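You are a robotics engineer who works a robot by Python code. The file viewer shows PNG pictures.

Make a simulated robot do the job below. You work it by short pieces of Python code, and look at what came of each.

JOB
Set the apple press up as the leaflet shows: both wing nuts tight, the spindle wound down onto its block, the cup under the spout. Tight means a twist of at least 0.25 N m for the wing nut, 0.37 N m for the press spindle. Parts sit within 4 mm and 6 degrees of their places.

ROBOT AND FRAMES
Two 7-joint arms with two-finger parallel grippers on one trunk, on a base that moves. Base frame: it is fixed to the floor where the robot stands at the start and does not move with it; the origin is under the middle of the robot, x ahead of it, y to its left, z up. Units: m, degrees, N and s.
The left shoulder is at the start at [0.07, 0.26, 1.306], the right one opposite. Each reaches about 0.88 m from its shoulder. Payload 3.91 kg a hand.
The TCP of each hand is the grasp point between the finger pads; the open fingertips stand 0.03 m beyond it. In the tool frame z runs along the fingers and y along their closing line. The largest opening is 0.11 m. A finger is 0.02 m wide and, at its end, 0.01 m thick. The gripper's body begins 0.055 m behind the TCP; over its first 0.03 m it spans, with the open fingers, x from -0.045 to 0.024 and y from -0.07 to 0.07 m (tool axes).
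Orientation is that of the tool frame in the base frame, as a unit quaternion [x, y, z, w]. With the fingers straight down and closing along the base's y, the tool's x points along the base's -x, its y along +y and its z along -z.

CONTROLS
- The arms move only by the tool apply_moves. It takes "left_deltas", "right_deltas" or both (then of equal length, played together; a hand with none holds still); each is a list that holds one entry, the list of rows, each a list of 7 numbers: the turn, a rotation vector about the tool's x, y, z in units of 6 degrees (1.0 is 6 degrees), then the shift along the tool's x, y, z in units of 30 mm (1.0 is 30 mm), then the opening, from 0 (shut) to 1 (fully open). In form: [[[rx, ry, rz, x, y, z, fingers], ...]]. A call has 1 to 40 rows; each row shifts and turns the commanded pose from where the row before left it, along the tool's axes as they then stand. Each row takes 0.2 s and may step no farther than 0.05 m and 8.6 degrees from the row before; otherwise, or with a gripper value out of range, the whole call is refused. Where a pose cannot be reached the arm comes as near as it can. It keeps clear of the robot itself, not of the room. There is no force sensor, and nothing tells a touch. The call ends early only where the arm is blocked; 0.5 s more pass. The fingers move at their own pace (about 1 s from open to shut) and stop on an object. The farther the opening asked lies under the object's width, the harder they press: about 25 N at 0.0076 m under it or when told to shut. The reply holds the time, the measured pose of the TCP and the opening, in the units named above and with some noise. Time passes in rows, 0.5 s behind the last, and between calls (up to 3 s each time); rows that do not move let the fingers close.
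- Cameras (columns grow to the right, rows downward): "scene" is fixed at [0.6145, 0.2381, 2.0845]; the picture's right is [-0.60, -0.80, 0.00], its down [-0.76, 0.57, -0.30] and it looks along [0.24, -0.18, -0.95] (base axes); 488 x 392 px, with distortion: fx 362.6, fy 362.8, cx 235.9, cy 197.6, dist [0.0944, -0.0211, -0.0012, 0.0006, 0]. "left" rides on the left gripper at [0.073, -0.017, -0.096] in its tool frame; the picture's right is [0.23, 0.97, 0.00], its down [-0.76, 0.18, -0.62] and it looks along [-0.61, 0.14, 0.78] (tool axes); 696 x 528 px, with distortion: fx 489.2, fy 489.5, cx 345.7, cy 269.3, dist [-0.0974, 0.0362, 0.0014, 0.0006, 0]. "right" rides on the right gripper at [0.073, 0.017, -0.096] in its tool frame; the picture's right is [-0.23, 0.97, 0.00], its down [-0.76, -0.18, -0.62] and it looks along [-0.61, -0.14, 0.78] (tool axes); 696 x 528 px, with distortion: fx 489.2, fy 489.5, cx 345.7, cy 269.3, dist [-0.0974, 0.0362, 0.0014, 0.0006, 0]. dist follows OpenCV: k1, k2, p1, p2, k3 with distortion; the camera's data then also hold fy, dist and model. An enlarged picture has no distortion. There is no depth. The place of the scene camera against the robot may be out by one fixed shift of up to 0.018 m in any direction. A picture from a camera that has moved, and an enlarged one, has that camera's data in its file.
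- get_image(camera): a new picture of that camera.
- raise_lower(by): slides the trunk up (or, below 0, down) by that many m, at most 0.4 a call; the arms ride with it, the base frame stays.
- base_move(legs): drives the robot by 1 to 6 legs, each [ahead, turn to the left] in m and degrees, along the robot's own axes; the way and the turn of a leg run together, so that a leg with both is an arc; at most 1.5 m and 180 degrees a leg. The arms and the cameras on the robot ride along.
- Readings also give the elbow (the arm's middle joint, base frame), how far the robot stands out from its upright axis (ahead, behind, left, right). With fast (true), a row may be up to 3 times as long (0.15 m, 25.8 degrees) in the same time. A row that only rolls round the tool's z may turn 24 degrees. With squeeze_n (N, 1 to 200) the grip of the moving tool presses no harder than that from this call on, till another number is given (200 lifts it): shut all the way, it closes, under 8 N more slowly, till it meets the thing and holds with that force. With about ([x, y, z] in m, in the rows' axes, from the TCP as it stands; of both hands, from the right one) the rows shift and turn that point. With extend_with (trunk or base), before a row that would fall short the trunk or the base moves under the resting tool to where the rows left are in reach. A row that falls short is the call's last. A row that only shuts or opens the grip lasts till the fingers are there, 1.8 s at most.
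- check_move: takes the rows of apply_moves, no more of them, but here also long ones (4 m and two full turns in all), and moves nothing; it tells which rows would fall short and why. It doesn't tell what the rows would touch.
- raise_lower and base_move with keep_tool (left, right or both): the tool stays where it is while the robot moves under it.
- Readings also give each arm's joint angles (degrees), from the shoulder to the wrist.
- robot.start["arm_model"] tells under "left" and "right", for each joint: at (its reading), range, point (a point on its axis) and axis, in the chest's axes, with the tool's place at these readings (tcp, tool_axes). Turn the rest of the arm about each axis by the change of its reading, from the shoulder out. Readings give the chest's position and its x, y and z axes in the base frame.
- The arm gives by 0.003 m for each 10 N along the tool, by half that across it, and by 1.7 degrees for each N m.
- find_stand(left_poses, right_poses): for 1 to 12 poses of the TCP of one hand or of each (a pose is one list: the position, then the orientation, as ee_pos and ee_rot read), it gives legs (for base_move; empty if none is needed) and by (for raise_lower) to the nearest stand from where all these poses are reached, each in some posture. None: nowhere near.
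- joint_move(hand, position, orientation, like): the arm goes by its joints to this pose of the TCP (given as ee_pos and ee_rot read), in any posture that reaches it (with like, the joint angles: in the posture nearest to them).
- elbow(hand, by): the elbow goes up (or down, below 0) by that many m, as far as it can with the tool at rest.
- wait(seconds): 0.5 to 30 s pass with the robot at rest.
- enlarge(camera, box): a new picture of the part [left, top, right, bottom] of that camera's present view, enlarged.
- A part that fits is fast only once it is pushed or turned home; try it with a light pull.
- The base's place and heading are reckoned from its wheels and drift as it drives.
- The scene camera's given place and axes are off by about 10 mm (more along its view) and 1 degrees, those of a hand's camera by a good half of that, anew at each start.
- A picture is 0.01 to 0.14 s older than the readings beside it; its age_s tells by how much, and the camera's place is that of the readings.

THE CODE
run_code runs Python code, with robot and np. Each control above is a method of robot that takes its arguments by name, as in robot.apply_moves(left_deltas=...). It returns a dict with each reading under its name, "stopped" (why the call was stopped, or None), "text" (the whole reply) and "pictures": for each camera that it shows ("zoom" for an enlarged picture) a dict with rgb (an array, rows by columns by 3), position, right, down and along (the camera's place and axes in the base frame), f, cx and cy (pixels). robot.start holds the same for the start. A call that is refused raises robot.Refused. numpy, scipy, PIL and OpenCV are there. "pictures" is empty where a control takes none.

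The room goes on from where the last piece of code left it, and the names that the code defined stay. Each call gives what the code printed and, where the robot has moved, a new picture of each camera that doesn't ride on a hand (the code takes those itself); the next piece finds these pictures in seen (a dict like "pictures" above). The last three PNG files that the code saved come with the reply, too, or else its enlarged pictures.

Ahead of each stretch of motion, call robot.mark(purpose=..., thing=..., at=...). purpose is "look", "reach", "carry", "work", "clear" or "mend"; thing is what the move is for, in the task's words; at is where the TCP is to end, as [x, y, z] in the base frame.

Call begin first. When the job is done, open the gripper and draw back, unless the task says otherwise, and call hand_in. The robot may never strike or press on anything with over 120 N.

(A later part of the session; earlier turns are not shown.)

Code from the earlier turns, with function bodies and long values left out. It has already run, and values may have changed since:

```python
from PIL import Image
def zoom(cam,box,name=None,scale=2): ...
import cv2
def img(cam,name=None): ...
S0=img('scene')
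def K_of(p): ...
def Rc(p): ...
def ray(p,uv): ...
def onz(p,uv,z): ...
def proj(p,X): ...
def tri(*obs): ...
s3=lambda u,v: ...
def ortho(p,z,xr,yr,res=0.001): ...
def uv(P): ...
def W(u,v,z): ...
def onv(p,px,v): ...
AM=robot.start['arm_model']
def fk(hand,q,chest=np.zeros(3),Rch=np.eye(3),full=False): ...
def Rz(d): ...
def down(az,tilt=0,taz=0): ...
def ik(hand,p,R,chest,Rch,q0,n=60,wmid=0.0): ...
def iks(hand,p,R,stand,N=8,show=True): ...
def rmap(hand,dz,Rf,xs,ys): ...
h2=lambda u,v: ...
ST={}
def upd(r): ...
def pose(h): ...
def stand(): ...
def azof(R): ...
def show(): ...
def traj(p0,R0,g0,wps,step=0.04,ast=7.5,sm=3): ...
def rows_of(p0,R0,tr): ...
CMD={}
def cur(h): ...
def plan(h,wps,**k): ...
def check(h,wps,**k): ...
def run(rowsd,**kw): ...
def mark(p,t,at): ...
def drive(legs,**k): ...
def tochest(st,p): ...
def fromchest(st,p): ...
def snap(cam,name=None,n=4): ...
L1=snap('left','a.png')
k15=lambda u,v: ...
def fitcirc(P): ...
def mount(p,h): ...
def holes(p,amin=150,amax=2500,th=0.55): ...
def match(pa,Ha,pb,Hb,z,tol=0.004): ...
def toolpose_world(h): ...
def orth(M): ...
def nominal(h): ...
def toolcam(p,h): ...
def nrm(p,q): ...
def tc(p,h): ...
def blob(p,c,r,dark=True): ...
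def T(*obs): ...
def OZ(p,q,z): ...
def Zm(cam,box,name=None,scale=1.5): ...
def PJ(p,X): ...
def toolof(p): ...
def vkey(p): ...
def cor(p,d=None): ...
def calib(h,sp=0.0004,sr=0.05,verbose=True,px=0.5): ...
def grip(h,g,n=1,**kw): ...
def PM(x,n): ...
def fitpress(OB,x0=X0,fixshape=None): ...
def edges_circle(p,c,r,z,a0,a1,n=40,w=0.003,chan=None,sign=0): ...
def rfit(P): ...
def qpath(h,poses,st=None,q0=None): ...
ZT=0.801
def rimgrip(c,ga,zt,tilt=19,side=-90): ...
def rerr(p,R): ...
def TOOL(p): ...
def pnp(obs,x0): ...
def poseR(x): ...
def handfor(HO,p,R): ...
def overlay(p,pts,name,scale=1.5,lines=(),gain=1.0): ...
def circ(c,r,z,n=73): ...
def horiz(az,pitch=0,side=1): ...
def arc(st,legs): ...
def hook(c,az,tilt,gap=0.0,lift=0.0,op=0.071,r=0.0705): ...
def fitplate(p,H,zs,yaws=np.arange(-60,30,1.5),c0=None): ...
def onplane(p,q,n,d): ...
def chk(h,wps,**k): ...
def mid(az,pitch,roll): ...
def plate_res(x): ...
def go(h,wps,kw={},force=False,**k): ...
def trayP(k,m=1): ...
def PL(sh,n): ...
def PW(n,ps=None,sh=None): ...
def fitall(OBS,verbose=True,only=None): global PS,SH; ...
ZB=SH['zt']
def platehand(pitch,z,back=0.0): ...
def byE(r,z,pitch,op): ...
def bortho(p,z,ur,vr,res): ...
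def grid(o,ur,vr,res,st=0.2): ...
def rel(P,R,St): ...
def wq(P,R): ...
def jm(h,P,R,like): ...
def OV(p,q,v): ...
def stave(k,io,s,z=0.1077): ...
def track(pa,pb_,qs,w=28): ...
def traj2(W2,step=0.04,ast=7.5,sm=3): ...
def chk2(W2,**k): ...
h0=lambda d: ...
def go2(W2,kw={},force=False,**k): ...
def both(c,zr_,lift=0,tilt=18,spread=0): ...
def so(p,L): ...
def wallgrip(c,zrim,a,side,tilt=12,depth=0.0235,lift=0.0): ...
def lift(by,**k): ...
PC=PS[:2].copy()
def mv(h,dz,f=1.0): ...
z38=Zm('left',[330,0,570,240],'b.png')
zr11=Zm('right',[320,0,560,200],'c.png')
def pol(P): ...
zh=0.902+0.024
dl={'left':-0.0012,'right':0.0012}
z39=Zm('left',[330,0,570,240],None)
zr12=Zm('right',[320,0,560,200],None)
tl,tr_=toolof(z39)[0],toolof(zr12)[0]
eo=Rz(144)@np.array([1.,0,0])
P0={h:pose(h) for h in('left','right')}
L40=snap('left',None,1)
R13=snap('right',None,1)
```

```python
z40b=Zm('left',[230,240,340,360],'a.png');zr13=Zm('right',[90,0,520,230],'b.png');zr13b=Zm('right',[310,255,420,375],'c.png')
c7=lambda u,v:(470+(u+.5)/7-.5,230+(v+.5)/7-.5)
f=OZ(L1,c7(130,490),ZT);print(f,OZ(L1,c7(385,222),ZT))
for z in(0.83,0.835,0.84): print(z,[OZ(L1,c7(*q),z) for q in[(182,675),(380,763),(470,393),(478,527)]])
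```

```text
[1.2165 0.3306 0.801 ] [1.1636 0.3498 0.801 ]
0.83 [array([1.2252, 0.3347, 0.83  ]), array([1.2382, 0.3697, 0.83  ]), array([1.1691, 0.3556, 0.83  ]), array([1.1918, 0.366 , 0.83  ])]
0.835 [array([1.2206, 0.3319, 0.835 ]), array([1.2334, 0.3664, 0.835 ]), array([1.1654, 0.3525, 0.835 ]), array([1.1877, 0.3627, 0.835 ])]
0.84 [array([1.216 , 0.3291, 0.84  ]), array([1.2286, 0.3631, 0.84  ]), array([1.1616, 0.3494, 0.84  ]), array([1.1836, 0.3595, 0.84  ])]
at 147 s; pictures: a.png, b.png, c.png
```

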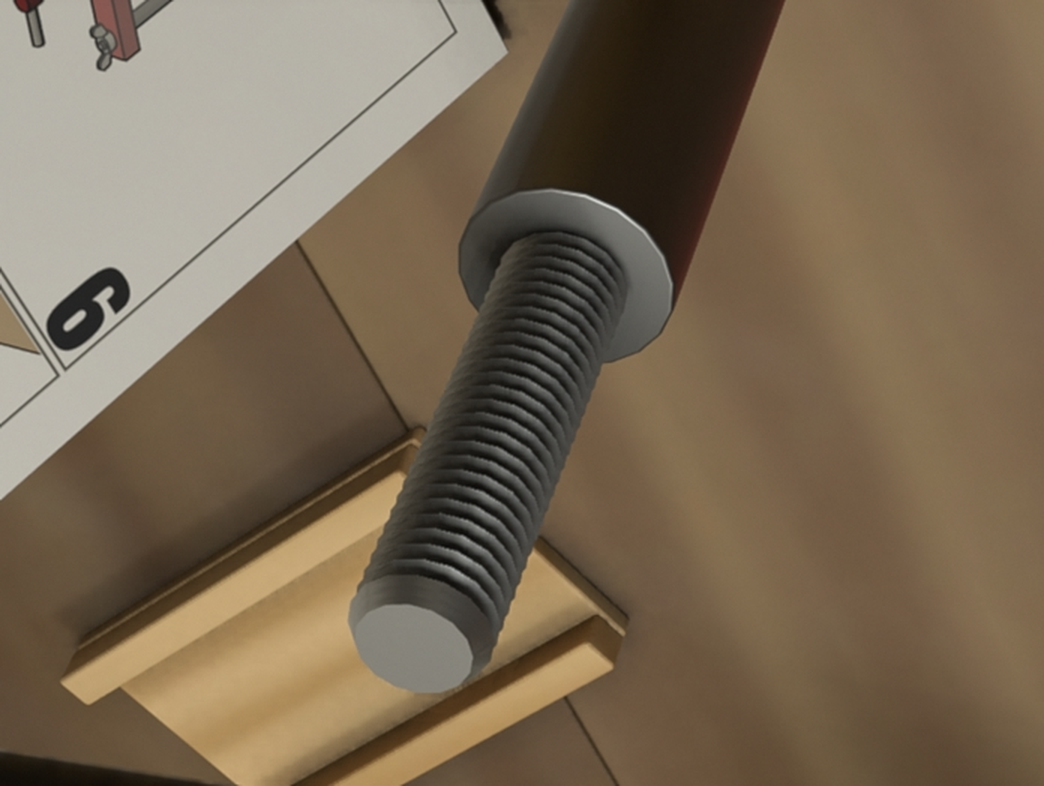

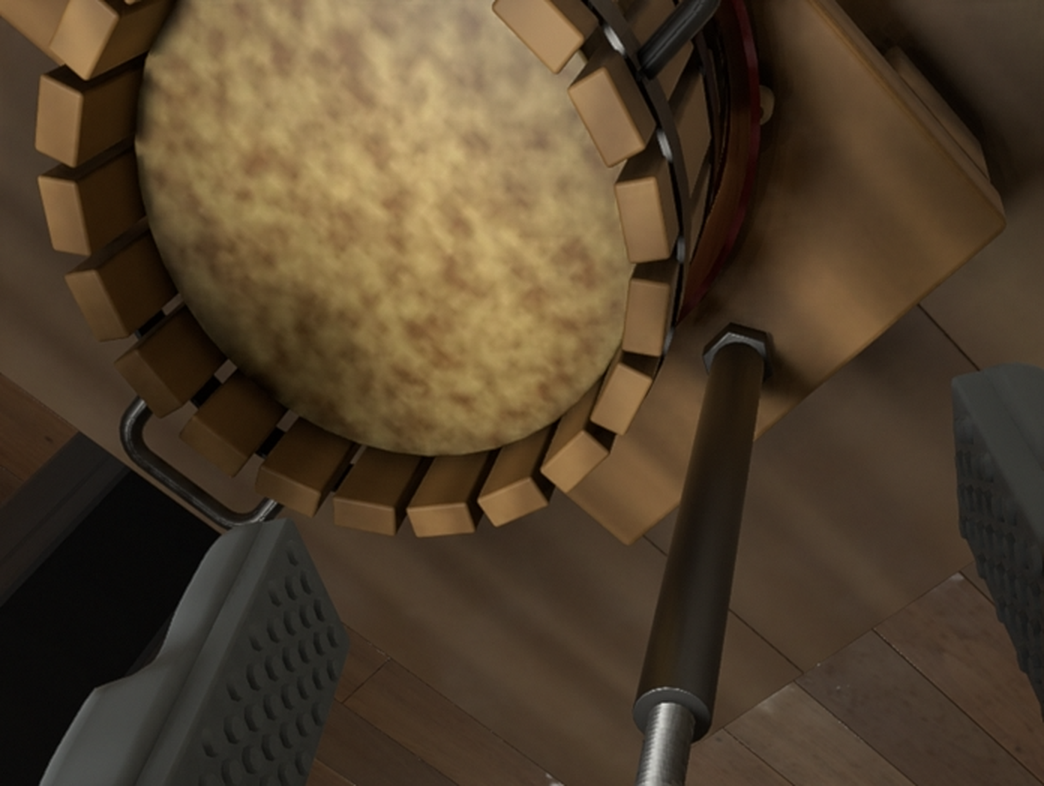

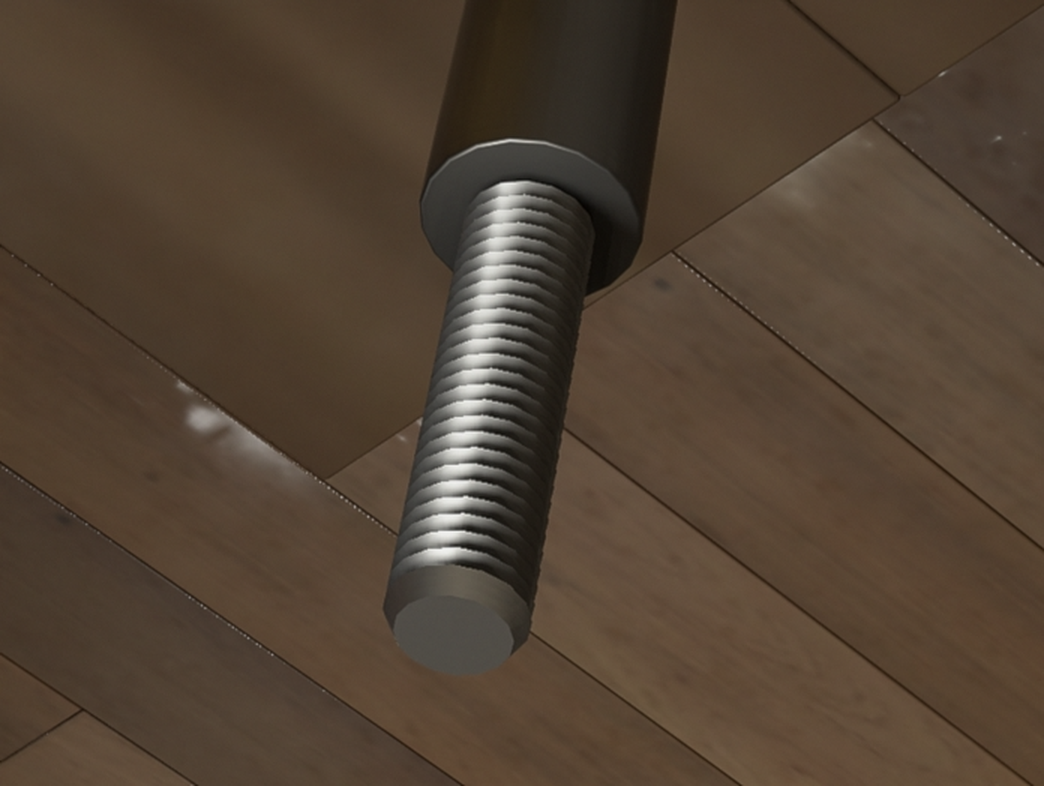

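```python
import inspect
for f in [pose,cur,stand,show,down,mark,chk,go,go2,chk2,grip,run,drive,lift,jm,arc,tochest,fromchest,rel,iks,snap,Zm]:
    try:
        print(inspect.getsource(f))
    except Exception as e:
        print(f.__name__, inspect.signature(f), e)
show()
```

```text
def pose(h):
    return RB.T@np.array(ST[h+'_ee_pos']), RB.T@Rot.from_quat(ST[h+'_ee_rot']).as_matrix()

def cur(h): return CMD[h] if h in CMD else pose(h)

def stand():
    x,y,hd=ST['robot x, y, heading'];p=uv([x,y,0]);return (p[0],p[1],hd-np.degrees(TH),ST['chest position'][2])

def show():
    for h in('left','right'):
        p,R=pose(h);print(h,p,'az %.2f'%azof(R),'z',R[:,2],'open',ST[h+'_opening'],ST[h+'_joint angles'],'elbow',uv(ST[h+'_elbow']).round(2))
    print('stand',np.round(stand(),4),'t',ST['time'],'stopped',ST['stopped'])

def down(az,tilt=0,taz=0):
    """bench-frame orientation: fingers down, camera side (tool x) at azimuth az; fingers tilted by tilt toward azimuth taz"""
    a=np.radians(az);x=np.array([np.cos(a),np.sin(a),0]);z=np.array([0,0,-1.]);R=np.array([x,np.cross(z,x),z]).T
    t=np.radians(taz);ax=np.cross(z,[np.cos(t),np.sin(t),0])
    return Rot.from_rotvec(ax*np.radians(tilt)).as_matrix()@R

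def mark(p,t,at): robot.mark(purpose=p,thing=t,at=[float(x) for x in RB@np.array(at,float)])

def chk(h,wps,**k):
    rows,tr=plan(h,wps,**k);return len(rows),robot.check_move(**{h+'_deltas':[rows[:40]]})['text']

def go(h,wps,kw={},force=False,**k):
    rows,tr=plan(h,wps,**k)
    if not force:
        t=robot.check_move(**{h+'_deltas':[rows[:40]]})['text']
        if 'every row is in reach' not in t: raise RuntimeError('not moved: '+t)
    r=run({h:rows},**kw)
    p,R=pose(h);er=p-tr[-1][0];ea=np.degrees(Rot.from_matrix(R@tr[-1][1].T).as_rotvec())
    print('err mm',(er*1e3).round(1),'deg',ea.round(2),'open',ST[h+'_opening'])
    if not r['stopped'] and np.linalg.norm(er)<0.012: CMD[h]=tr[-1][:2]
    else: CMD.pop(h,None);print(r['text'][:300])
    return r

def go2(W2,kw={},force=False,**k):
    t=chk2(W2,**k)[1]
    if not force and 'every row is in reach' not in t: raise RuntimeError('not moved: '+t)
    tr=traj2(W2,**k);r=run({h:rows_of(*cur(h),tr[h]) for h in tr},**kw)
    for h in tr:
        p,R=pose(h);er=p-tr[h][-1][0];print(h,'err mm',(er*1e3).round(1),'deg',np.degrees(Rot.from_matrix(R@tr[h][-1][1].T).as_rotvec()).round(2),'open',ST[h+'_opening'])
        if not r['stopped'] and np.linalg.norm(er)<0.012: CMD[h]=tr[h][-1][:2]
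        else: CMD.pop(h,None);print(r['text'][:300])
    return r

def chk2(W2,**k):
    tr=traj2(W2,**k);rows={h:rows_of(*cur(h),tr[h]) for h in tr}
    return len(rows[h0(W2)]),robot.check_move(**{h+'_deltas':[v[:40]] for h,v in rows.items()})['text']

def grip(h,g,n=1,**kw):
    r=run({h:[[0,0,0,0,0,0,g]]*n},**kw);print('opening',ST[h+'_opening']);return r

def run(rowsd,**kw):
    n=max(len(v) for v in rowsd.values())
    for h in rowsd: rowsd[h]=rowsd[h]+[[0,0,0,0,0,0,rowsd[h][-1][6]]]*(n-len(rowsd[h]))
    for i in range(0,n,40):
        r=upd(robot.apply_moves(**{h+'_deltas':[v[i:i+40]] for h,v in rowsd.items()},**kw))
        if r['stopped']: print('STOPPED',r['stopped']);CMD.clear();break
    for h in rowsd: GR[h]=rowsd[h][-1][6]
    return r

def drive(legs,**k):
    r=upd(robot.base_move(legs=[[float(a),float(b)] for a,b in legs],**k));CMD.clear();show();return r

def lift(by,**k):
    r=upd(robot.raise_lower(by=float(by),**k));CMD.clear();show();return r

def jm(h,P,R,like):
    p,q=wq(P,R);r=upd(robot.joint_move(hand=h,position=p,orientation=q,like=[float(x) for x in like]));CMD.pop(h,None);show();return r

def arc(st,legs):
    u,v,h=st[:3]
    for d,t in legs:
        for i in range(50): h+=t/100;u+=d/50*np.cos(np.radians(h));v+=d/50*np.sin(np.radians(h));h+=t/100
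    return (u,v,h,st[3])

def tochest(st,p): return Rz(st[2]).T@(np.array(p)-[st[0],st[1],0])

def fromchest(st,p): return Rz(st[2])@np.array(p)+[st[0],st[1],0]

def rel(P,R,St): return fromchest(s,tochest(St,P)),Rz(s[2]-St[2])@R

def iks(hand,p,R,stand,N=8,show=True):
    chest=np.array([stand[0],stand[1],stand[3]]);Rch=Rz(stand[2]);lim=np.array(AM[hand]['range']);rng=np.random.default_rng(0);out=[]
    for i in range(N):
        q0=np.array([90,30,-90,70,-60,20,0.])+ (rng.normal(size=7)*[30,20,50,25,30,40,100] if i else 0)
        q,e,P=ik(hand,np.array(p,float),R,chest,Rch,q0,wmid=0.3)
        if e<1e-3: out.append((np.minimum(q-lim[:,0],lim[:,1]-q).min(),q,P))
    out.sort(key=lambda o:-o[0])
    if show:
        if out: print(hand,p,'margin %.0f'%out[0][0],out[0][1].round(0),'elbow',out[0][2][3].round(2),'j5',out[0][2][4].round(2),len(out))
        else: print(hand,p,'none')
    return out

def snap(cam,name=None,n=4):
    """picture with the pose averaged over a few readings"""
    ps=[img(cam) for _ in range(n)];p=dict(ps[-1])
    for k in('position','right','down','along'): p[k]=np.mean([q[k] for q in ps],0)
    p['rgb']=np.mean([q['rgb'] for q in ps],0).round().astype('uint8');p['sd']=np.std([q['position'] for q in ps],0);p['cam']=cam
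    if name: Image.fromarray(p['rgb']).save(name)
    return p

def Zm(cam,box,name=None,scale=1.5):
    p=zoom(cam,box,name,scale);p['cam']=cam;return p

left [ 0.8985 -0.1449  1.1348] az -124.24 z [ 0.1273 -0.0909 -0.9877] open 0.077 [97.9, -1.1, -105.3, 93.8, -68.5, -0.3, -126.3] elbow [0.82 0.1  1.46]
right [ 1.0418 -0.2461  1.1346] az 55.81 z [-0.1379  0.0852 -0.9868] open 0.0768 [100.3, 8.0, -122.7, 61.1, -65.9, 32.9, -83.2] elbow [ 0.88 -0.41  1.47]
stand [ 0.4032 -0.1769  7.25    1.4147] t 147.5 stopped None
at 147 s; pictures: none, as the robot has not moved
```

```python
S=snap('scene',None,1);Image.fromarray(S['rgb']).resize((976,784),Image.LANCZOS).save('s.png')
pl=snap('left','l.png',1);pr=snap('right','r.png',1)
import os;print(os.getcwd(),sorted(os.listdir('.')))
```

```text
/workdir/runs/start0 ['.link', '.mark', '.new', '.shown', 'a.png', 'b.png', 'c.png', 'l.png', 'now.json', 'pics', 'printed.txt', 'r.png', 's.png']
at 147 s; pictures: s.png, l.png, r.png
```

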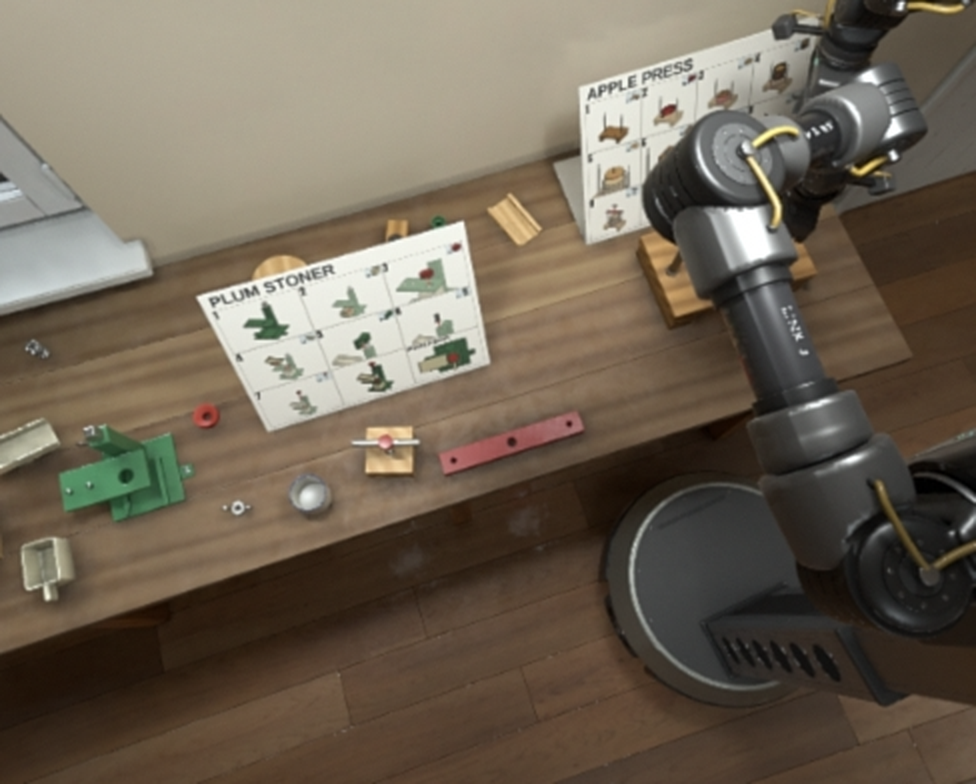

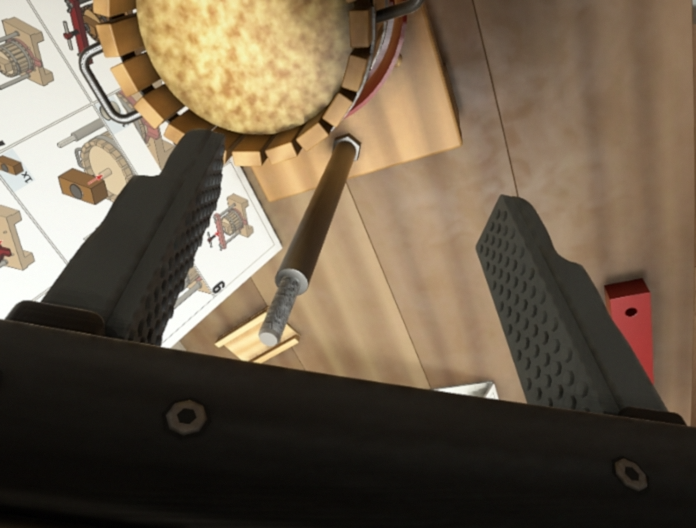

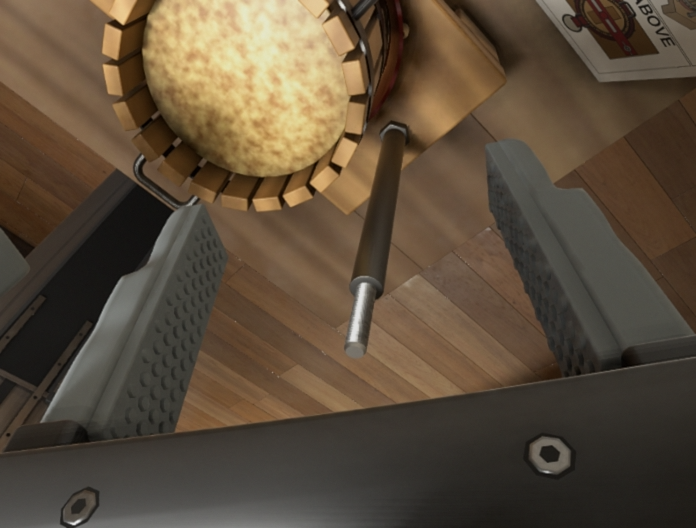

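```python
for n,q,z in [('nut1',(236,508),0.81),('thing',(37,348),0.81),('post',(95,432),0.96),('post0',(95,432),0.81),('cup',(310,495),0.85),('lid',(280,270),0.815),('block',(397,230),0.84),('ring',(206,415),0.81),('bar',(512,441),0.82),('spindle',(386,442),0.95)]:
    print(n,OZ(S,h2(*q),z))
za=Zm('scene',[0,160,80,240],'a.png',2);zb=Zm('scene',[115,95,235,155],'b.png',2);zc=Zm('scene',[100,200,230,280],'c.png',2)
print(za['rgb'].shape)
```

```text
nut1 [0.7804 0.7708 0.81  ]
thing [1.1769 1.0529 0.81  ]
post [0.9285 0.9135 0.96  ]
post0 [0.9881 0.9792 0.81  ]
cup [0.7553 0.6364 0.85  ]
lid [1.2032 0.5965 0.815 ]
block [1.2062 0.3601 0.84  ]
ring [0.9618 0.7884 0.81  ]
bar [0.7496 0.2744 0.82  ]
spindle [0.7802 0.4833 0.95  ]
(392, 488, 3)
at 147 s; pictures: a.png, b.png, c.png
```

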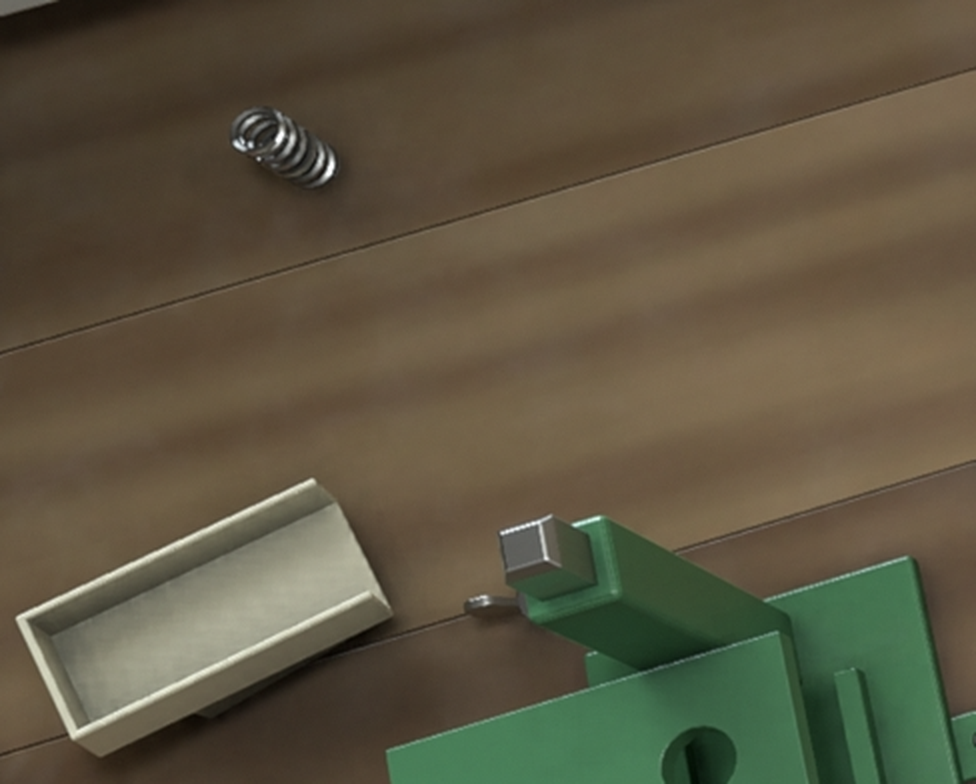

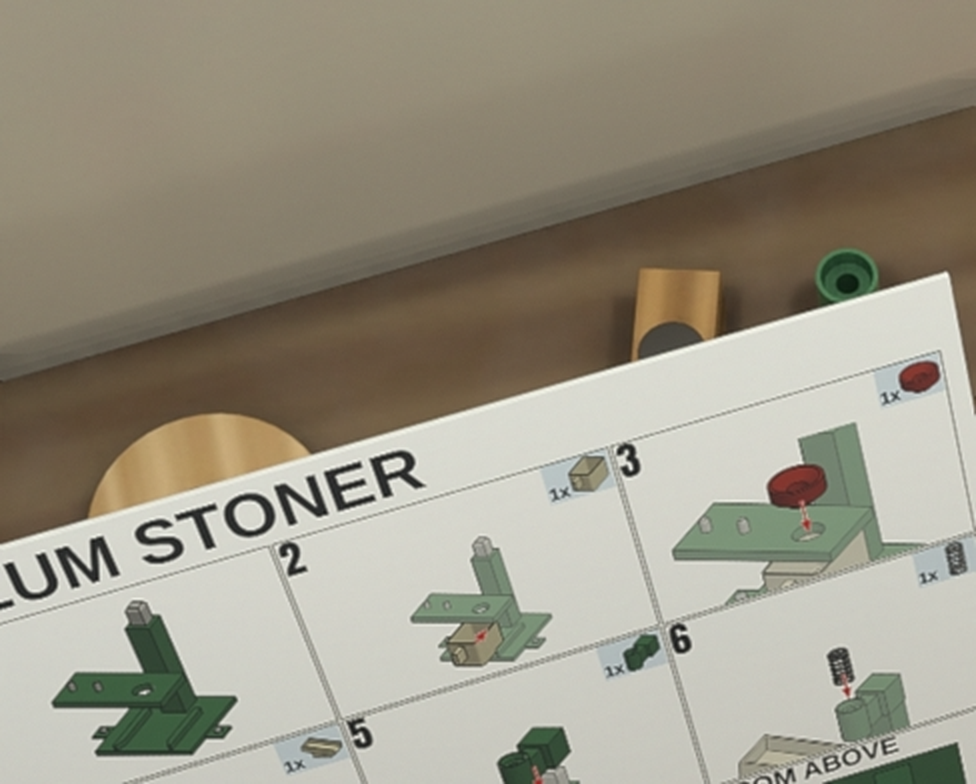

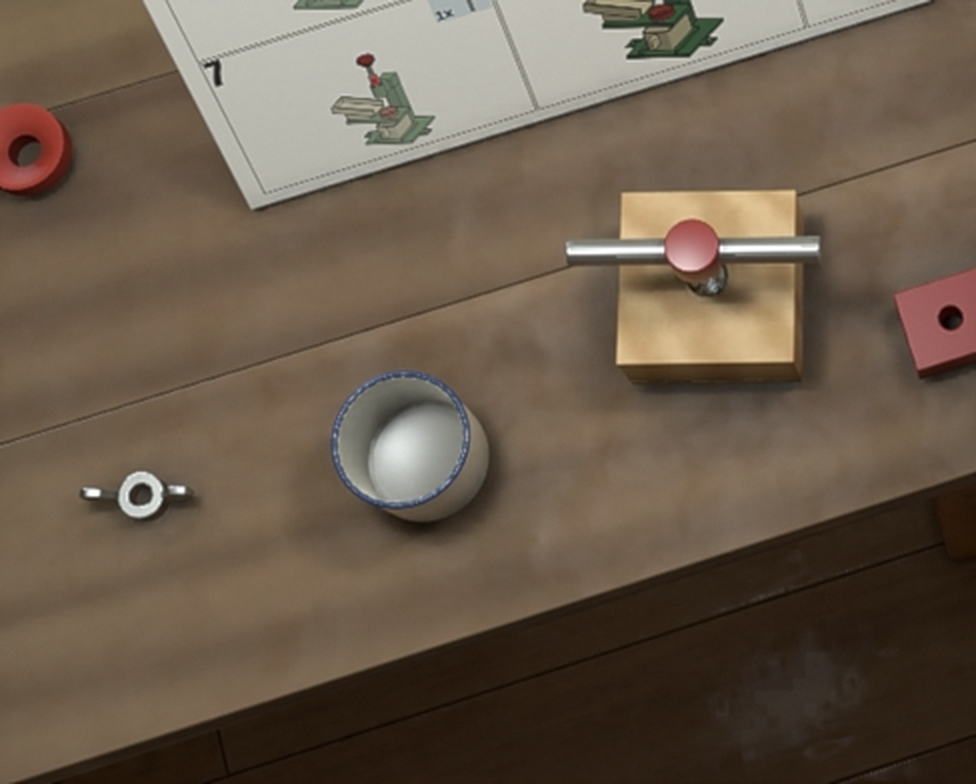

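```python
def segd(A,B,C,D,n=25):
    a=np.linspace(A,B,n);c=np.linspace(C,D,n);return np.linalg.norm(a[:,None]-c[None],axis=2).min()
EDGE=(np.array([1.07,0.275,1.07]),np.array([1.07,0.70,1.07]))
def best(h,p,R,st):
    o=[x for x in iks(h,p,R,st,N=6,show=False) if x[1][1]<90]
    if not o: return None
    m,q,P=o[0];return m,q,P,min(segd(P[i],P[i+1],*EDGE) for i in (3,4,5))
for st in [(0.5,0.15,-45,1.40),(0.48,0.22,-50,1.38),(0.45,0.27,-60,1.38),(0.50,0.15,-36,1.35),(0.42,0.35,-75,1.38)]:
    print(st,'leg %.3f'%np.hypot(st[0]-0.765,st[1]-0.36))
    for n,p,azs in [('lid',(1.205,0.625,0.83),(90,-90,0,180)),('block',(1.195,0.37,0.825),(160,-20)),('press',(0.971,-0.195,1.0),(180,0,-90)),('pressH',(0.971,-0.195,1.15),(180,)),('studR',(0.971,-0.303,1.1),(180,)),('nut1',(0.8,0.78,0.83),(90,)),('nut2',(0.995,0.99,0.83),(90,))]:
        for az in azs:
            b=best('left',p,down(az),st)
            print('  ',n,az,None if b is None else ('m %.0f'%b[0],b[1].round(0).tolist(),'elb',b[2][3].round(2).tolist(),'j5',b[2][4].round(2).tolist(),'edge %.3f'%b[3]))
```

```text
(0.5, 0.15, -45, 1.4) leg 0.338
   lid 90 None
   lid -90 None
   lid 0 None
   lid 180 None
   block 160 ('m 38', [34.0, 66.0, -77.0, 62.0, -46.0, 0.0, 108.0], 'elb', [1.04, 0.45, 1.26], 'j5', [1.19, 0.37, 1.09], 'edge 0.107')
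   block -20 ('m 45', [44.0, 67.0, -96.0, 63.0, -39.0, 4.0, -65.0], 'elb', [1.06, 0.44, 1.27], 'j5', [1.19, 0.37, 1.09], 'edge 0.110')
   press 180 ('m 19', [91.0, 2.0, -125.0, 71.0, -56.0, 11.0, -153.0], 'elb', [0.99, 0.01, 1.39], 'j5', [0.96, -0.19, 1.27], 'edge 0.420')
   press 0 ('m 16', [85.0, 5.0, -112.0, 67.0, -68.0, 3.0, 19.0], 'elb', [1.0, 0.02, 1.35], 'j5', [0.97, -0.19, 1.27], 'edge 0.387')
   press -90 ('m 16', [85.0, 5.0, -112.0, 67.0, -68.0, 3.0, -71.0], 'elb', [1.0, 0.02, 1.35], 'j5', [0.97, -0.19, 1.27], 'edge 0.387')
   pressH 180 ('m 23', [109.0, 5.0, -124.0, 82.0, -60.0, 23.0, -147.0], 'elb', [0.99, 0.03, 1.51], 'j5', [0.95, -0.18, 1.41], 'edge 0.505')
   studR 180 ('m 1', [99.0, -18.0, -146.0, 42.0, -49.0, 46.0, -151.0], 'elb', [0.89, -0.06, 1.43], 'j5', [0.92, -0.28, 1.34], 'edge 0.522')
   nut1 90 ('m 29', [-37.0, 61.0, -108.0, 49.0, 52.0, 1.0, 60.0], 'elb', [0.86, 0.6, 1.24], 'j5', [0.8, 0.78, 1.1], 'edge 0.259')
   nut2 90 None
(0.48, 0.22, -50, 1.38) leg 0.318
   lid 90 ('m 36', [19.0, 73.0, -93.0, 38.0, -20.0, 34.0, 39.0], 'elb', [1.02, 0.53, 1.25], 'j5', [1.18, 0.59, 1.08], 'edge 0.088')
   lid -90 ('m 38', [25.0, 74.0, -109.0, 40.0, -9.0, 35.0, -130.0], 'elb', [1.03, 0.52, 1.25], 'j5', [1.17, 0.6, 1.08], 'edge 0.086')
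   lid 0 ('m 37', [23.0, 74.0, -103.0, 39.0, -13.0, 35.0, -43.0], 'elb', [1.03, 0.53, 1.25], 'j5', [1.17, 0.59, 1.08], 'edge 0.087')
   lid 180 ('m 31', [13.0, 71.0, -77.0, 33.0, -31.0, 32.0, 117.0], 'elb', [1.02, 0.53, 1.24], 'j5', [1.19, 0.59, 1.09], 'edge 0.090')
   block 160 ('m 36', [36.0, 68.0, -77.0, 65.0, -48.0, -1.0, 114.0], 'elb', [1.05, 0.47, 1.25], 'j5', [1.2, 0.37, 1.09], 'edge 0.108')
   block -20 ('m 44', [50.0, 68.0, -101.0, 67.0, -40.0, 4.0, -58.0], 'elb', [1.07, 0.46, 1.27], 'j5', [1.19, 0.37, 1.09], 'edge 0.112')
   press 180 ('m 15', [92.0, -1.0, -131.0, 55.0, -55.0, 23.0, -157.0], 'elb', [0.94, 0.02, 1.37], 'j5', [0.94, -0.18, 1.26], 'edge 0.412')
   press 0 ('m 15', [86.0, 1.0, -114.0, 49.0, -69.0, 13.0, 11.0], 'elb', [0.95, 0.03, 1.34], 'j5', [0.95, -0.19, 1.27], 'edge 0.385')
   press -90 ('m 15', [86.0, 1.0, -114.0, 48.0, -69.0, 13.0, -79.0], 'elb', [0.95, 0.03, 1.34], 'j5', [0.95, -0.19, 1.27], 'edge 0.385')
   pressH 180 ('m 16', [109.0, 1.0, -131.0, 66.0, -59.0, 33.0, -152.0], 'elb', [0.94, 0.04, 1.49], 'j5', [0.93, -0.18, 1.4], 'edge 0.493')
   studR 180 None
   nut1 90 ('m 31', [-35.0, 67.0, -108.0, 71.0, 52.0, -7.0, 52.0], 'elb', [0.91, 0.63, 1.24], 'j5', [0.81, 0.79, 1.1], 'edge 0.229')
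   nut2 90 None
(0.45, 0.27, -60, 1.38) leg 0.328
   lid 90 ('m 33', [-0.0, 73.0, -88.0, 35.0, -1.0, 39.0, 59.0], 'elb', [1.02, 0.52, 1.24], 'j5', [1.16, 0.6, 1.08], 'edge 0.077')
   lid -90 ('m 32', [4.0, 73.0, -103.0, 34.0, 11.0, 38.0, -109.0], 'elb', [1.02, 0.51, 1.24], 'j5', [1.16, 0.61, 1.08], 'edge 0.075')
   lid 0 ('m 33', [1.0, 73.0, -94.0, 35.0, 3.0, 39.0, -27.0], 'elb', [1.02, 0.52, 1.24], 'j5', [1.16, 0.6, 1.08], 'edge 0.076')
   lid 180 ('m 31', [-6.0, 72.0, -71.0, 33.0, -16.0, 38.0, 135.0], 'elb', [1.01, 0.52, 1.24], 'j5', [1.17, 0.59, 1.08], 'edge 0.079')
   block 160 ('m 41', [27.0, 73.0, -74.0, 62.0, -43.0, 5.0, 119.0], 'elb', [1.05, 0.45, 1.26], 'j5', [1.19, 0.37, 1.09], 'edge 0.107')
   block -20 ('m 48', [40.0, 73.0, -95.0, 64.0, -36.0, 9.0, -54.0], 'elb', [1.06, 0.44, 1.27], 'j5', [1.19, 0.36, 1.09], 'edge 0.107')
   press 180 ('m 13', [91.0, 7.0, -134.0, 51.0, -54.0, 27.0, -158.0], 'elb', [0.92, 0.03, 1.37], 'j5', [0.94, -0.18, 1.26], 'edge 0.414')
   press 0 ('m 15', [85.0, 9.0, -115.0, 42.0, -69.0, 16.0, 7.0], 'elb', [0.92, 0.03, 1.34], 'j5', [0.95, -0.19, 1.26], 'edge 0.391')
   press -90 ('m 15', [85.0, 9.0, -115.0, 42.0, -69.0, 16.0, -83.0], 'elb', [0.92, 0.03, 1.34], 'j5', [0.95, -0.19, 1.26], 'edge 0.391')
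   pressH 180 ('m 12', [109.0, 9.0, -135.0, 61.0, -60.0, 35.0, -156.0], 'elb', [0.93, 0.04, 1.48], 'j5', [0.93, -0.18, 1.4], 'edge 0.491')
   studR 180 None
   nut1 90 ('m 26', [-40.0, 61.0, -109.0, 70.0, 57.0, -12.0, 58.0], 'elb', [0.91, 0.62, 1.22], 'j5', [0.81, 0.79, 1.1], 'edge 0.219')
   nut2 90 None
(0.5, 0.15, -36, 1.35) leg 0.338
   lid 90 ('m 34', [23.0, 39.0, 60.0, 37.0, 17.0, -81.0, -138.0], 'elb', [0.96, 0.46, 1.1], 'j5', [1.15, 0.57, 1.03], 'edge 0.010')
   lid -90 ('m 24', [52.0, 66.0, -123.0, 34.0, -27.0, 37.0, -148.0], 'elb', [1.01, 0.51, 1.23], 'j5', [1.18, 0.59, 1.08], 'edge 0.081')
   lid 0 ('m 25', [47.0, 64.0, -108.0, 27.0, -38.0, 36.0, -70.0], 'elb', [1.01, 0.51, 1.21], 'j5', [1.19, 0.58, 1.08], 'edge 0.080')
   lid 180 ('m 20', [45.0, 63.0, -103.0, 22.0, -42.0, 36.0, 105.0], 'elb', [1.01, 0.5, 1.2], 'j5', [1.19, 0.58, 1.08], 'edge 0.078')
   block 160 ('m 27', [51.0, 61.0, -83.0, 64.0, -57.0, -4.0, 107.0], 'elb', [1.03, 0.48, 1.22], 'j5', [1.2, 0.37, 1.09], 'edge 0.096')
   block -20 ('m 33', [60.0, 61.0, -100.0, 66.0, -51.0, 1.0, -67.0], 'elb', [1.04, 0.47, 1.24], 'j5', [1.19, 0.37, 1.09], 'edge 0.102')
   press 180 ('m 12', [96.0, -11.0, -129.0, 62.0, -56.0, 23.0, -156.0], 'elb', [0.95, 0.03, 1.37], 'j5', [0.94, -0.18, 1.26], 'edge 0.408')
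   press 0 ('m 14', [90.0, -9.0, -114.0, 56.0, -70.0, 13.0, 13.0], 'elb', [0.96, 0.03, 1.34], 'j5', [0.95, -0.19, 1.27], 'edge 0.378')
   press -90 ('m 14', [90.0, -9.0, -114.0, 56.0, -70.0, 13.0, -77.0], 'elb', [0.96, 0.03, 1.34], 'j5', [0.95, -0.19, 1.27], 'edge 0.379')
   pressH 180 ('m 13', [115.0, -10.0, -128.0, 70.0, -56.0, 37.0, -151.0], 'elb', [0.93, 0.05, 1.49], 'j5', [0.93, -0.17, 1.4], 'edge 0.495')
   studR 180 None
   nut1 90 ('m 39', [-24.0, 80.0, -108.0, 75.0, 42.0, 2.0, 42.0], 'elb', [0.89, 0.64, 1.27], 'j5', [0.8, 0.78, 1.1], 'edge 0.254')
   nut2 90 None
(0.42, 0.35, -75, 1.38) leg 0.345
   lid 90 ('m 19', [-29.0, 65.0, -66.0, 21.0, 11.0, 46.0, 73.0], 'elb', [0.99, 0.51, 1.21], 'j5', [1.15, 0.61, 1.07], 'edge 0.055')
   lid -90 ('m 18', [-28.0, 64.0, -70.0, 20.0, 15.0, 46.0, -103.0], 'elb', [0.98, 0.51, 1.21], 'j5', [1.15, 0.61, 1.07], 'edge 0.053')
   lid 0 ('m 19', [-29.0, 65.0, -67.0, 21.0, 12.0, 46.0, -16.0], 'elb', [0.99, 0.51, 1.21], 'j5', [1.15, 0.61, 1.07], 'edge 0.055')
   lid 180 ('m 15', [-27.0, 63.0, -47.0, 17.0, -18.0, 47.0, 133.0], 'elb', [0.99, 0.5, 1.2], 'j5', [1.17, 0.58, 1.07], 'edge 0.058')
   block 160 ('m 40', [9.0, 78.0, -70.0, 59.0, -29.0, 16.0, 132.0], 'elb', [1.05, 0.42, 1.28], 'j5', [1.18, 0.36, 1.09], 'edge 0.099')
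   block -20 ('m 58', [21.0, 79.0, -89.0, 60.0, -23.0, 18.0, -43.0], 'elb', [1.05, 0.41, 1.28], 'j5', [1.17, 0.36, 1.09], 'edge 0.098')
   press 180 ('m 7', [90.0, 20.0, -140.0, 41.0, -51.0, 35.0, -160.0], 'elb', [0.89, 0.03, 1.35], 'j5', [0.93, -0.18, 1.25], 'edge 0.419')
   press 0 ('m 18', [84.0, 18.0, -124.0, 28.0, -66.0, 28.0, 2.0], 'elb', [0.87, 0.02, 1.33], 'j5', [0.93, -0.19, 1.26], 'edge 0.410')
   press -90 ('m 18', [84.0, 18.0, -124.0, 28.0, -66.0, 28.0, -87.0], 'elb', [0.87, 0.02, 1.33], 'j5', [0.93, -0.19, 1.26], 'edge 0.410')
   pressH 180 ('m 5', [108.0, 22.0, -142.0, 52.0, -61.0, 40.0, -161.0], 'elb', [0.9, 0.04, 1.47], 'j5', [0.92, -0.18, 1.4], 'edge 0.490')
   studR 180 None
   nut1 90 ('m 21', [-45.0, 52.0, -108.0, 70.0, 62.0, -18.0, 65.0], 'elb', [0.91, 0.6, 1.21], 'j5', [0.82, 0.79, 1.09], 'edge 0.209')
   nut2 90 None
at 147 s; pictures: none, as the robot has not moved
```

```python
c2=lambda u,v:((u+.5)/2-.5,(v+.5)/2-.5)
print('block far corners',OZ(zb,c2(640,268),0.84),OZ(zb,c2(720,271),0.84),'plate',OZ(zb,c2(671,350),0.84))
print('back edge',[OZ(zb,c2(*q),ZT).round(3) for q in [(10,378),(400,268),(660,195),(960,110)]])
print('leaflet top',[OZ(zb,c2(*q),1.07).round(3) for q in [(0,545),(947,272)]])
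for st in [(0.56,0.64,-7,1.33),(0.56,0.64,-7,1.38),(0.56,0.64,-7,1.415),(0.55,0.65,10,1.38),(0.55,0.65,-22,1.38),(0.55,0.65,10,1.415),(0.55,0.65,-22,1.415)]:
    print(st,'leg %.3f'%np.hypot(st[0]-0.765,st[1]-0.36))
    for h,n,p,azs in [('left','lid',(1.205,0.625,0.845),(-90,)),('right','block',(1.195,0.37,0.84),(-20,))]:
        for az in azs:
            b=best(h,p,down(az),st)
            print('  ',n,az,None if b is None else ('m %.0f'%b[0],b[1].round(0).tolist(),'elb',b[2][3].round(2).tolist(),'j5',b[2][4].round(2).tolist(),'edge %.3f'%b[3]))
print({k:v for k,v in ST.items() if k not in('pictures',)})
```

```text
block far corners [1.2309 0.3709 0.84  ] [1.2181 0.3352 0.84  ] plate [1.1848 0.3683 0.84  ]
back edge [array([1.287, 0.675, 0.801]), array([1.289, 0.481, 0.801]), array([1.29 , 0.349, 0.801]), array([1.292, 0.195, 0.801])]
leaflet top [array([1.051, 0.639, 1.07 ]), array([1.056, 0.267, 1.07 ])]
(0.56, 0.64, -7, 1.33) leg 0.347
   lid -90 ('m 10', [47.0, -13.0, -13.0, 36.0, -10.0, -84.0, 126.0], 'elb', [0.94, 0.77, 1.1], 'j5', [1.14, 0.67, 1.04], 'edge 0.009')
   block -20 ('m 20', [55.0, 1.0, -15.0, 22.0, -43.0, -71.0, -117.0], 'elb', [0.92, 0.34, 1.14], 'j5', [1.14, 0.32, 1.05], 'edge 0.012')
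(0.56, 0.64, -7, 1.38) leg 0.347
   lid -90 None
   block -20 None
(0.56, 0.64, -7, 1.415) leg 0.347
   lid -90 None
   block -20 None
(0.55, 0.65, 10, 1.38) leg 0.361
   lid -90 None
   block -20 ('m 28', [38.0, 18.0, 2.0, 42.0, -56.0, -75.0, -107.0], 'elb', [0.93, 0.33, 1.11], 'j5', [1.15, 0.31, 1.05], 'edge 0.010')
(0.55, 0.65, -22, 1.38) leg 0.361
   lid -90 ('m 28', [69.0, 7.0, -116.0, 33.0, -56.0, 11.0, -123.0], 'elb', [1.04, 0.75, 1.23], 'j5', [1.19, 0.62, 1.11], 'edge 0.109')
   block -20 None
(0.55, 0.65, 10, 1.415) leg 0.361
   lid -90 None
   block -20 ('m 29', [41.0, 19.0, -10.0, 31.0, -49.0, -62.0, -109.0], 'elb', [0.94, 0.34, 1.16], 'j5', [1.15, 0.32, 1.07], 'edge 0.031')
(0.55, 0.65, -22, 1.415) leg 0.361
   lid -90 ('m 22', [37.0, -1.0, -4.0, 40.0, -6.0, -77.0, 122.0], 'elb', [0.94, 0.76, 1.13], 'j5', [1.14, 0.67, 1.05], 'edge 0.010')
   block -20 None
{'stopped': None, 'time': 147.5, 'left_ee_pos': [0.802, -0.4302, 1.1348], 'left_ee_rot': [-0.314, 0.946, -0.075, 0.023], 'left_opening': 0.077, 'left_joint angles': [97.9, -1.1, -105.3, 93.8, -68.5, -0.3, -126.3], 'left_elbow': [0.8072, -0.1746, 1.4575], 'right_ee_pos': [0.9044, -0.5726, 1.1346], 'right_ee_rot': [0.946, 0.314, -0.029, -0.076], 'right_opening': 0.0768, 'right_joint angles': [100.3, 8.0, -122.7, 61.1, -65.9, 32.9, -83.2], 'right_elbow': [0.7007, -0.6705, 1.4671], 'trunk travel left (down, up)': [-0.925, 0.015], 'robot x, y, heading': [0.3234, -0.2988, -11.8], 'stands out': [0.725, 0.284, 0.323, 0.371], 'chest position': [0.3244, -0.3, 1.4147], 'chest axes': [[0.9789, -0.2043, -0.0001], [0.2043, 0.9789, 0.0001], [0.0001, -0.0001, 1.0]], 'arm_model': {'left': {'at': [108.46, 29.46, -106.51, 87.07, -83.65, 16.35, 146.2], 'range': [[-66.0, 170.0], [-23.0, 147.0], [-147.0, 147.0], [2.0, 144.0], [-84.0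, 84.0], [-115.0, 115.0], [-172.0, 172.0]], 'point': [[0.0698, 0.1878, 0.0001], [0.0698, 0.2601, 0.0001], [0.1635, 0.316, 0.0314], [0.3989, 0.4204, 0.1008], [0.558, 0.2493, 0.0849], [0.5761, 0.2614, 0.0105], [0.5761, 0.2614, -0.0445]], 'axis': [[0.0, -1.0, 0.0], [-0.3169, 0.0, 0.9485], [-0.8258, -0.4919, -0.2759], [0.1712, 0.2475, -0.9536], [-0.7973, -0.5339, -0.2817], [-0.5564, 0.8309, -0.0002], [-0.0003, 0.0001, 1.0]], 'slides': [False, False, False, False, False, False, False], 'tcp': [0.5762, 0.2614, -0.1795], 'tool_axes': [[-1.0, -0.0001, -0.0003], [-0.0001, 1.0, -0.0001], [0.0003, -0.0001, -1.0]]}, 'right': {'at': [124.8, 31.09, -104.67, 128.72, -74.19, 25.36, -172.46], 'range': [[-66.0, 170.0], [-23.0, 147.0], [-147.0, 147.0], [2.0, 144.0], [-84.0, 84.0], [-115.0, 115.0], [-172.0, 172.0]], 'point': [[0.0698, -0.1878, 0.0001], [0.0698, -0.2602, 0.0001], [0.1496, -0.3188, 0.0556], [0.353, -0.4299, 0.1875], [0.3791, -0.2013, 0.1438], [0.4122, -0.1971, 0.0738], [0.4123, -0.197, 0.0188]], 'axis': [[0.0, -1.0, 0.0], [0.5709, 0.0, -0.821], [0.7031, -0.5164, 0.4889], [-0.4449, 0.2169, 0.8689], [0.8955, 0.1153, 0.4298], [-0.1279, 0.9918, 0.0004], [0.0015, 0.0006, -1.0]], 'slides': [False, False, False, False, False, False, False], 'tcp': [0.4125, -0.1969, -0.1162], 'tool_axes': [[-1.0, 0.0034, -0.0015], [0.0034, 1.0, 0.0006], [0.0015, 0.0006, -1.0]]}}, "left joints allow a turn about the tool's z of": [50.0, -300.0], 'left hand out of reach, approached as far as the arm can': "row 10 (row 10: the arm would meet the robot's body; short by 0.012 m and 0.0 degrees)", "right joints allow a turn about the tool's z of": [260.0, -100.0]}
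at 147 s; pictures: none, as the robot has not moved
```

```python
def up(h,p,R,st,q0=None):
    lim=np.array(AM[h]['range']);out=[]
    for q7 in (-100,0,100):
        q=np.array([75,15,-110,55,-55,10,q7] if q0 is None else q0,float)
        q,e,P=ik(h,np.array(p,float),R,np.array([st[0],st[1],st[3]]),Rz(st[2]),q,wmid=0.2)
        if e<1e-3: out.append((np.minimum(q-lim[:,0],lim[:,1]-q).min(),q,P,min(segd(P[i],P[i+1],*EDGE) for i in (3,4,5))))
    out=[o for o in out if o[1][2]<-60]
    return max(out,key=lambda o:o[0]) if out else None
def pr_(n,b): print('  ',n,None if b is None else ('m %.0f'%b[0],b[1].round(0).tolist(),'elb',b[2][3].round(2).tolist(),'j5',b[2][4].round(2).tolist(),'edge %.3f'%b[3]))
for st in [(0.56,0.64,-7,1.28),(0.56,0.64,-7,1.32),(0.55,0.65,12,1.32),(0.55,0.65,-25,1.32),(0.55,0.65,12,1.36),(0.55,0.65,-25,1.36),(0.55,0.65,20,1.36),(0.55,0.65,-35,1.36)]:
    print(st)
    pr_('lid',up('left',(1.205,0.625,0.845),down(-90),st));pr_('lidH',up('left',(1.205,0.625,1.13),down(-90),st))
    pr_('block',up('right',(1.195,0.37,0.84),down(-20),st));pr_('blockH',up('right',(1.195,0.37,1.14),down(-20),st))
```

```text
(0.56, 0.64, -7, 1.28)
   lid ('m 9', [80.0, -14.0, -137.0, 28.0, -56.0, 32.0, -117.0], 'elb', [1.0, 0.74, 1.19], 'j5', [1.17, 0.61, 1.1], 'edge 0.075')
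   lidH ('m 15', [114.0, -8.0, -131.0, 53.0, -68.0, 45.0, -112.0], 'elb', [1.0, 0.77, 1.42], 'j5', [1.15, 0.6, 1.37], 'edge 0.237')
   block ('m 22', [79.0, -0.0, -125.0, 27.0, -62.0, 24.0, -39.0], 'elb', [0.97, 0.36, 1.19], 'j5', [1.18, 0.4, 1.1], 'edge 0.070')
   blockH ('m 12', [115.0, 5.0, -131.0, 54.0, -72.0, 42.0, -30.0], 'elb', [0.95, 0.32, 1.42], 'j5', [1.16, 0.41, 1.39], 'edge 0.240')
(0.56, 0.64, -7, 1.32)
   lid None
   lidH ('m 16', [110.0, -7.0, -129.0, 54.0, -67.0, 40.0, -111.0], 'elb', [1.01, 0.78, 1.43], 'j5', [1.16, 0.61, 1.38], 'edge 0.237')
   block ('m 5', [75.0, -4.0, -142.0, 22.0, -49.0, 37.0, -29.0], 'elb', [0.96, 0.38, 1.2], 'j5', [1.16, 0.4, 1.09], 'edge 0.062')
   blockH ('m 13', [110.0, 7.0, -128.0, 56.0, -71.0, 36.0, -29.0], 'elb', [0.95, 0.31, 1.43], 'j5', [1.16, 0.4, 1.39], 'edge 0.240')
(0.55, 0.65, 12, 1.32)
   lid None
   lidH None
   block ('m 25', [74.0, 37.0, -109.0, 60.0, -59.0, 2.0, -32.0], 'elb', [1.01, 0.28, 1.22], 'j5', [1.19, 0.37, 1.11], 'edge 0.099')
   blockH ('m 8', [117.0, 41.0, -125.0, 83.0, -76.0, 22.0, -19.0], 'elb', [0.99, 0.24, 1.44], 'j5', [1.17, 0.39, 1.4], 'edge 0.240')
(0.55, 0.65, -25, 1.32)
   lid ('m 24', [77.0, 19.0, -113.0, 57.0, -60.0, 4.0, -113.0], 'elb', [1.09, 0.79, 1.23], 'j5', [1.2, 0.62, 1.11], 'edge 0.122')
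   lidH ('m 13', [113.0, 23.0, -122.0, 81.0, -71.0, 25.0, -99.0], 'elb', [1.08, 0.83, 1.45], 'j5', [1.17, 0.62, 1.39], 'edge 0.237')
   block None
   blockH None
(0.55, 0.65, 12, 1.36)
   lid None
   lidH None
   block ('m 28', [69.0, 33.0, -108.0, 52.0, -56.0, 3.0, -35.0], 'elb', [1.01, 0.3, 1.23], 'j5', [1.19, 0.37, 1.11], 'edge 0.101')
   blockH ('m 9', [111.0, 42.0, -122.0, 83.0, -75.0, 18.0, -19.0], 'elb', [1.0, 0.24, 1.45], 'j5', [1.18, 0.38, 1.4], 'edge 0.240')
(0.55, 0.65, -25, 1.36)
   lid ('m 27', [72.0, 16.0, -114.0, 48.0, -57.0, 5.0, -117.0], 'elb', [1.07, 0.78, 1.23], 'j5', [1.2, 0.62, 1.11], 'edge 0.120')
   lidH ('m 14', [108.0, 24.0, -121.0, 81.0, -70.0, 20.0, -99.0], 'elb', [1.09, 0.83, 1.46], 'j5', [1.18, 0.62, 1.39], 'edge 0.237')
   block None
   blockH None
(0.55, 0.65, 20, 1.36)
   lid None
   lidH None
   block ('m 30', [67.0, 47.0, -105.0, 64.0, -54.0, -1.0, -31.0], 'elb', [1.03, 0.27, 1.24], 'j5', [1.2, 0.37, 1.11], 'edge 0.109')
   blockH ('m 6', [115.0, 56.0, -123.0, 92.0, -78.0, 13.0, -17.0], 'elb', [1.01, 0.22, 1.44], 'j5', [1.18, 0.38, 1.41], 'edge 0.240')
(0.55, 0.65, -35, 1.36)
   lid ('m 27', [71.0, 34.0, -109.0, 66.0, -57.0, -3.0, -111.0], 'elb', [1.12, 0.8, 1.24], 'j5', [1.21, 0.63, 1.11], 'edge 0.137')
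   lidH ('m 11', [111.0, 41.0, -120.0, 94.0, -73.0, 15.0, -94.0], 'elb', [1.12, 0.84, 1.45], 'j5', [1.19, 0.62, 1.4], 'edge 0.237')
   block None
   blockH None
at 147 s; pictures: none, as the robot has not moved
```

```python
for st in [(0.55,0.64,15,1.415),(0.55,0.64,22,1.415),(0.55,0.64,-30,1.415),(0.55,0.64,-38,1.415)]:
    print(st)
    if st[2]<0: pr_('lid',up('left',(1.205,0.605,0.845),down(-90),st));pr_('lidH',up('left',(1.205,0.605,1.15),down(-90),st))
    else: pr_('block',up('right',(1.195,0.35,0.84),down(-20),st));pr_('blockH',up('right',(1.195,0.35,1.15),down(-20),st))
s=stand()
for legs in [[(0,82),(0.62,0),(0.27,-70)],[(0,81),(0.64,0),(0.23,-68)]]:
    pts=[arc(s,legs[:2]+[(legs[2][0]*f,legs[2][1]*f)]) for f in np.linspace(0,1,6)]
    print(np.round(pts,3));print('leg dist',min(np.hypot(p[0]-0.765,p[1]-0.36) for p in pts+[arc(s,[legs[0],(legs[1][0]*f,0)]) for f in np.linspace(0,1,20)]))
```

```text
(0.55, 0.64, 15, 1.415)
   block ('m 34', [62.0, 33.0, -108.0, 42.0, -50.0, 7.0, -39.0], 'elb', [1.01, 0.31, 1.25], 'j5', [1.19, 0.36, 1.11], 'edge 0.105')
   blockH ('m 10', [106.0, 49.0, -119.0, 85.0, -74.0, 11.0, -20.0], 'elb', [1.01, 0.22, 1.47], 'j5', [1.18, 0.36, 1.42], 'edge 0.249')
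(0.55, 0.64, 22, 1.415)
   block ('m 36', [59.0, 45.0, -104.0, 54.0, -48.0, 2.0, -35.0], 'elb', [1.03, 0.29, 1.26], 'j5', [1.19, 0.35, 1.11], 'edge 0.112')
   blockH ('m 7', [108.0, 62.0, -118.0, 92.0, -77.0, 8.0, -18.0], 'elb', [1.02, 0.2, 1.46], 'j5', [1.19, 0.36, 1.42], 'edge 0.249')
(0.55, 0.64, -30, 1.415)
   lid ('m 32', [65.0, 18.0, -113.0, 41.0, -52.0, 5.0, -119.0], 'elb', [1.07, 0.74, 1.25], 'j5', [1.2, 0.6, 1.11], 'edge 0.123')
   lidH ('m 14', [104.0, 31.0, -119.0, 85.0, -70.0, 14.0, -96.0], 'elb', [1.11, 0.81, 1.49], 'j5', [1.19, 0.6, 1.42], 'edge 0.254')
(0.55, 0.64, -38, 1.415)
   lid ('m 33', [64.0, 32.0, -108.0, 57.0, -51.0, -2.0, -115.0], 'elb', [1.11, 0.76, 1.26], 'j5', [1.21, 0.61, 1.11], 'edge 0.136')
   lidH ('m 12', [106.0, 45.0, -118.0, 95.0, -72.0, 10.0, -93.0], 'elb', [1.14, 0.82, 1.48], 'j5', [1.19, 0.6, 1.42], 'edge 0.254')
[[ 0.411  0.443 89.25   1.415]
 [ 0.419  0.496 75.25   1.415]
 [ 0.439  0.546 61.25   1.415]
 [ 0.47   0.59  47.25   1.415]
 [ 0.511  0.625 33.25   1.415]
 [ 0.559  0.649 19.25   1.415]]
leg dist 0.35449569503343314
[[ 0.423  0.463 88.25   1.415]
 [ 0.43   0.508 74.65   1.415]
 [ 0.447  0.551 61.05   1.415]
 [ 0.474  0.588 47.45   1.415]
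 [ 0.509  0.618 33.85   1.415]
 [ 0.549  0.639 20.25   1.415]]
leg dist 0.34533113879614724
at 147 s; pictures: none, as the robot has not moved
```

```python
legs=[(0,81),(0.63,0),(0.23,-71)];e=arc(stand(),legs);print(e)
mark('reach','block',fromchest(e,tochest(stand(),pose('right')[0])))
drive(legs)
L41=snap('left','l.png',1);R14=snap('right','r.png',1)
S=snap('scene',None,1);Image.fromarray(S['rgb']).resize((976,784),Image.LANCZOS).save('s.png')
```

```text
(np.float64(0.5529371540758203), np.float64(0.6244194919411392), np.float64(17.250000000000284), 1.4147)
left [1.0379 0.7358 1.1328] az -112.74 z [ 0.1463 -0.0569 -0.9876] open 0.077 [97.9, -1.4, -105.4, 93.9, -68.7, -0.6, -126.0] elbow [0.91 0.96 1.46]
right [1.197  0.6679 1.1344] az 67.27 z [-0.1532  0.0585 -0.9865] open 0.0768 [100.1, 8.0, -122.8, 60.9, -65.9, 33.0, -83.3] elbow [1.07 0.48 1.47]
stand [ 0.5575  0.61   18.45    1.4145] t 158.2 stopped None
at 158 s; pictures: scene, l.png, r.png, s.png
```

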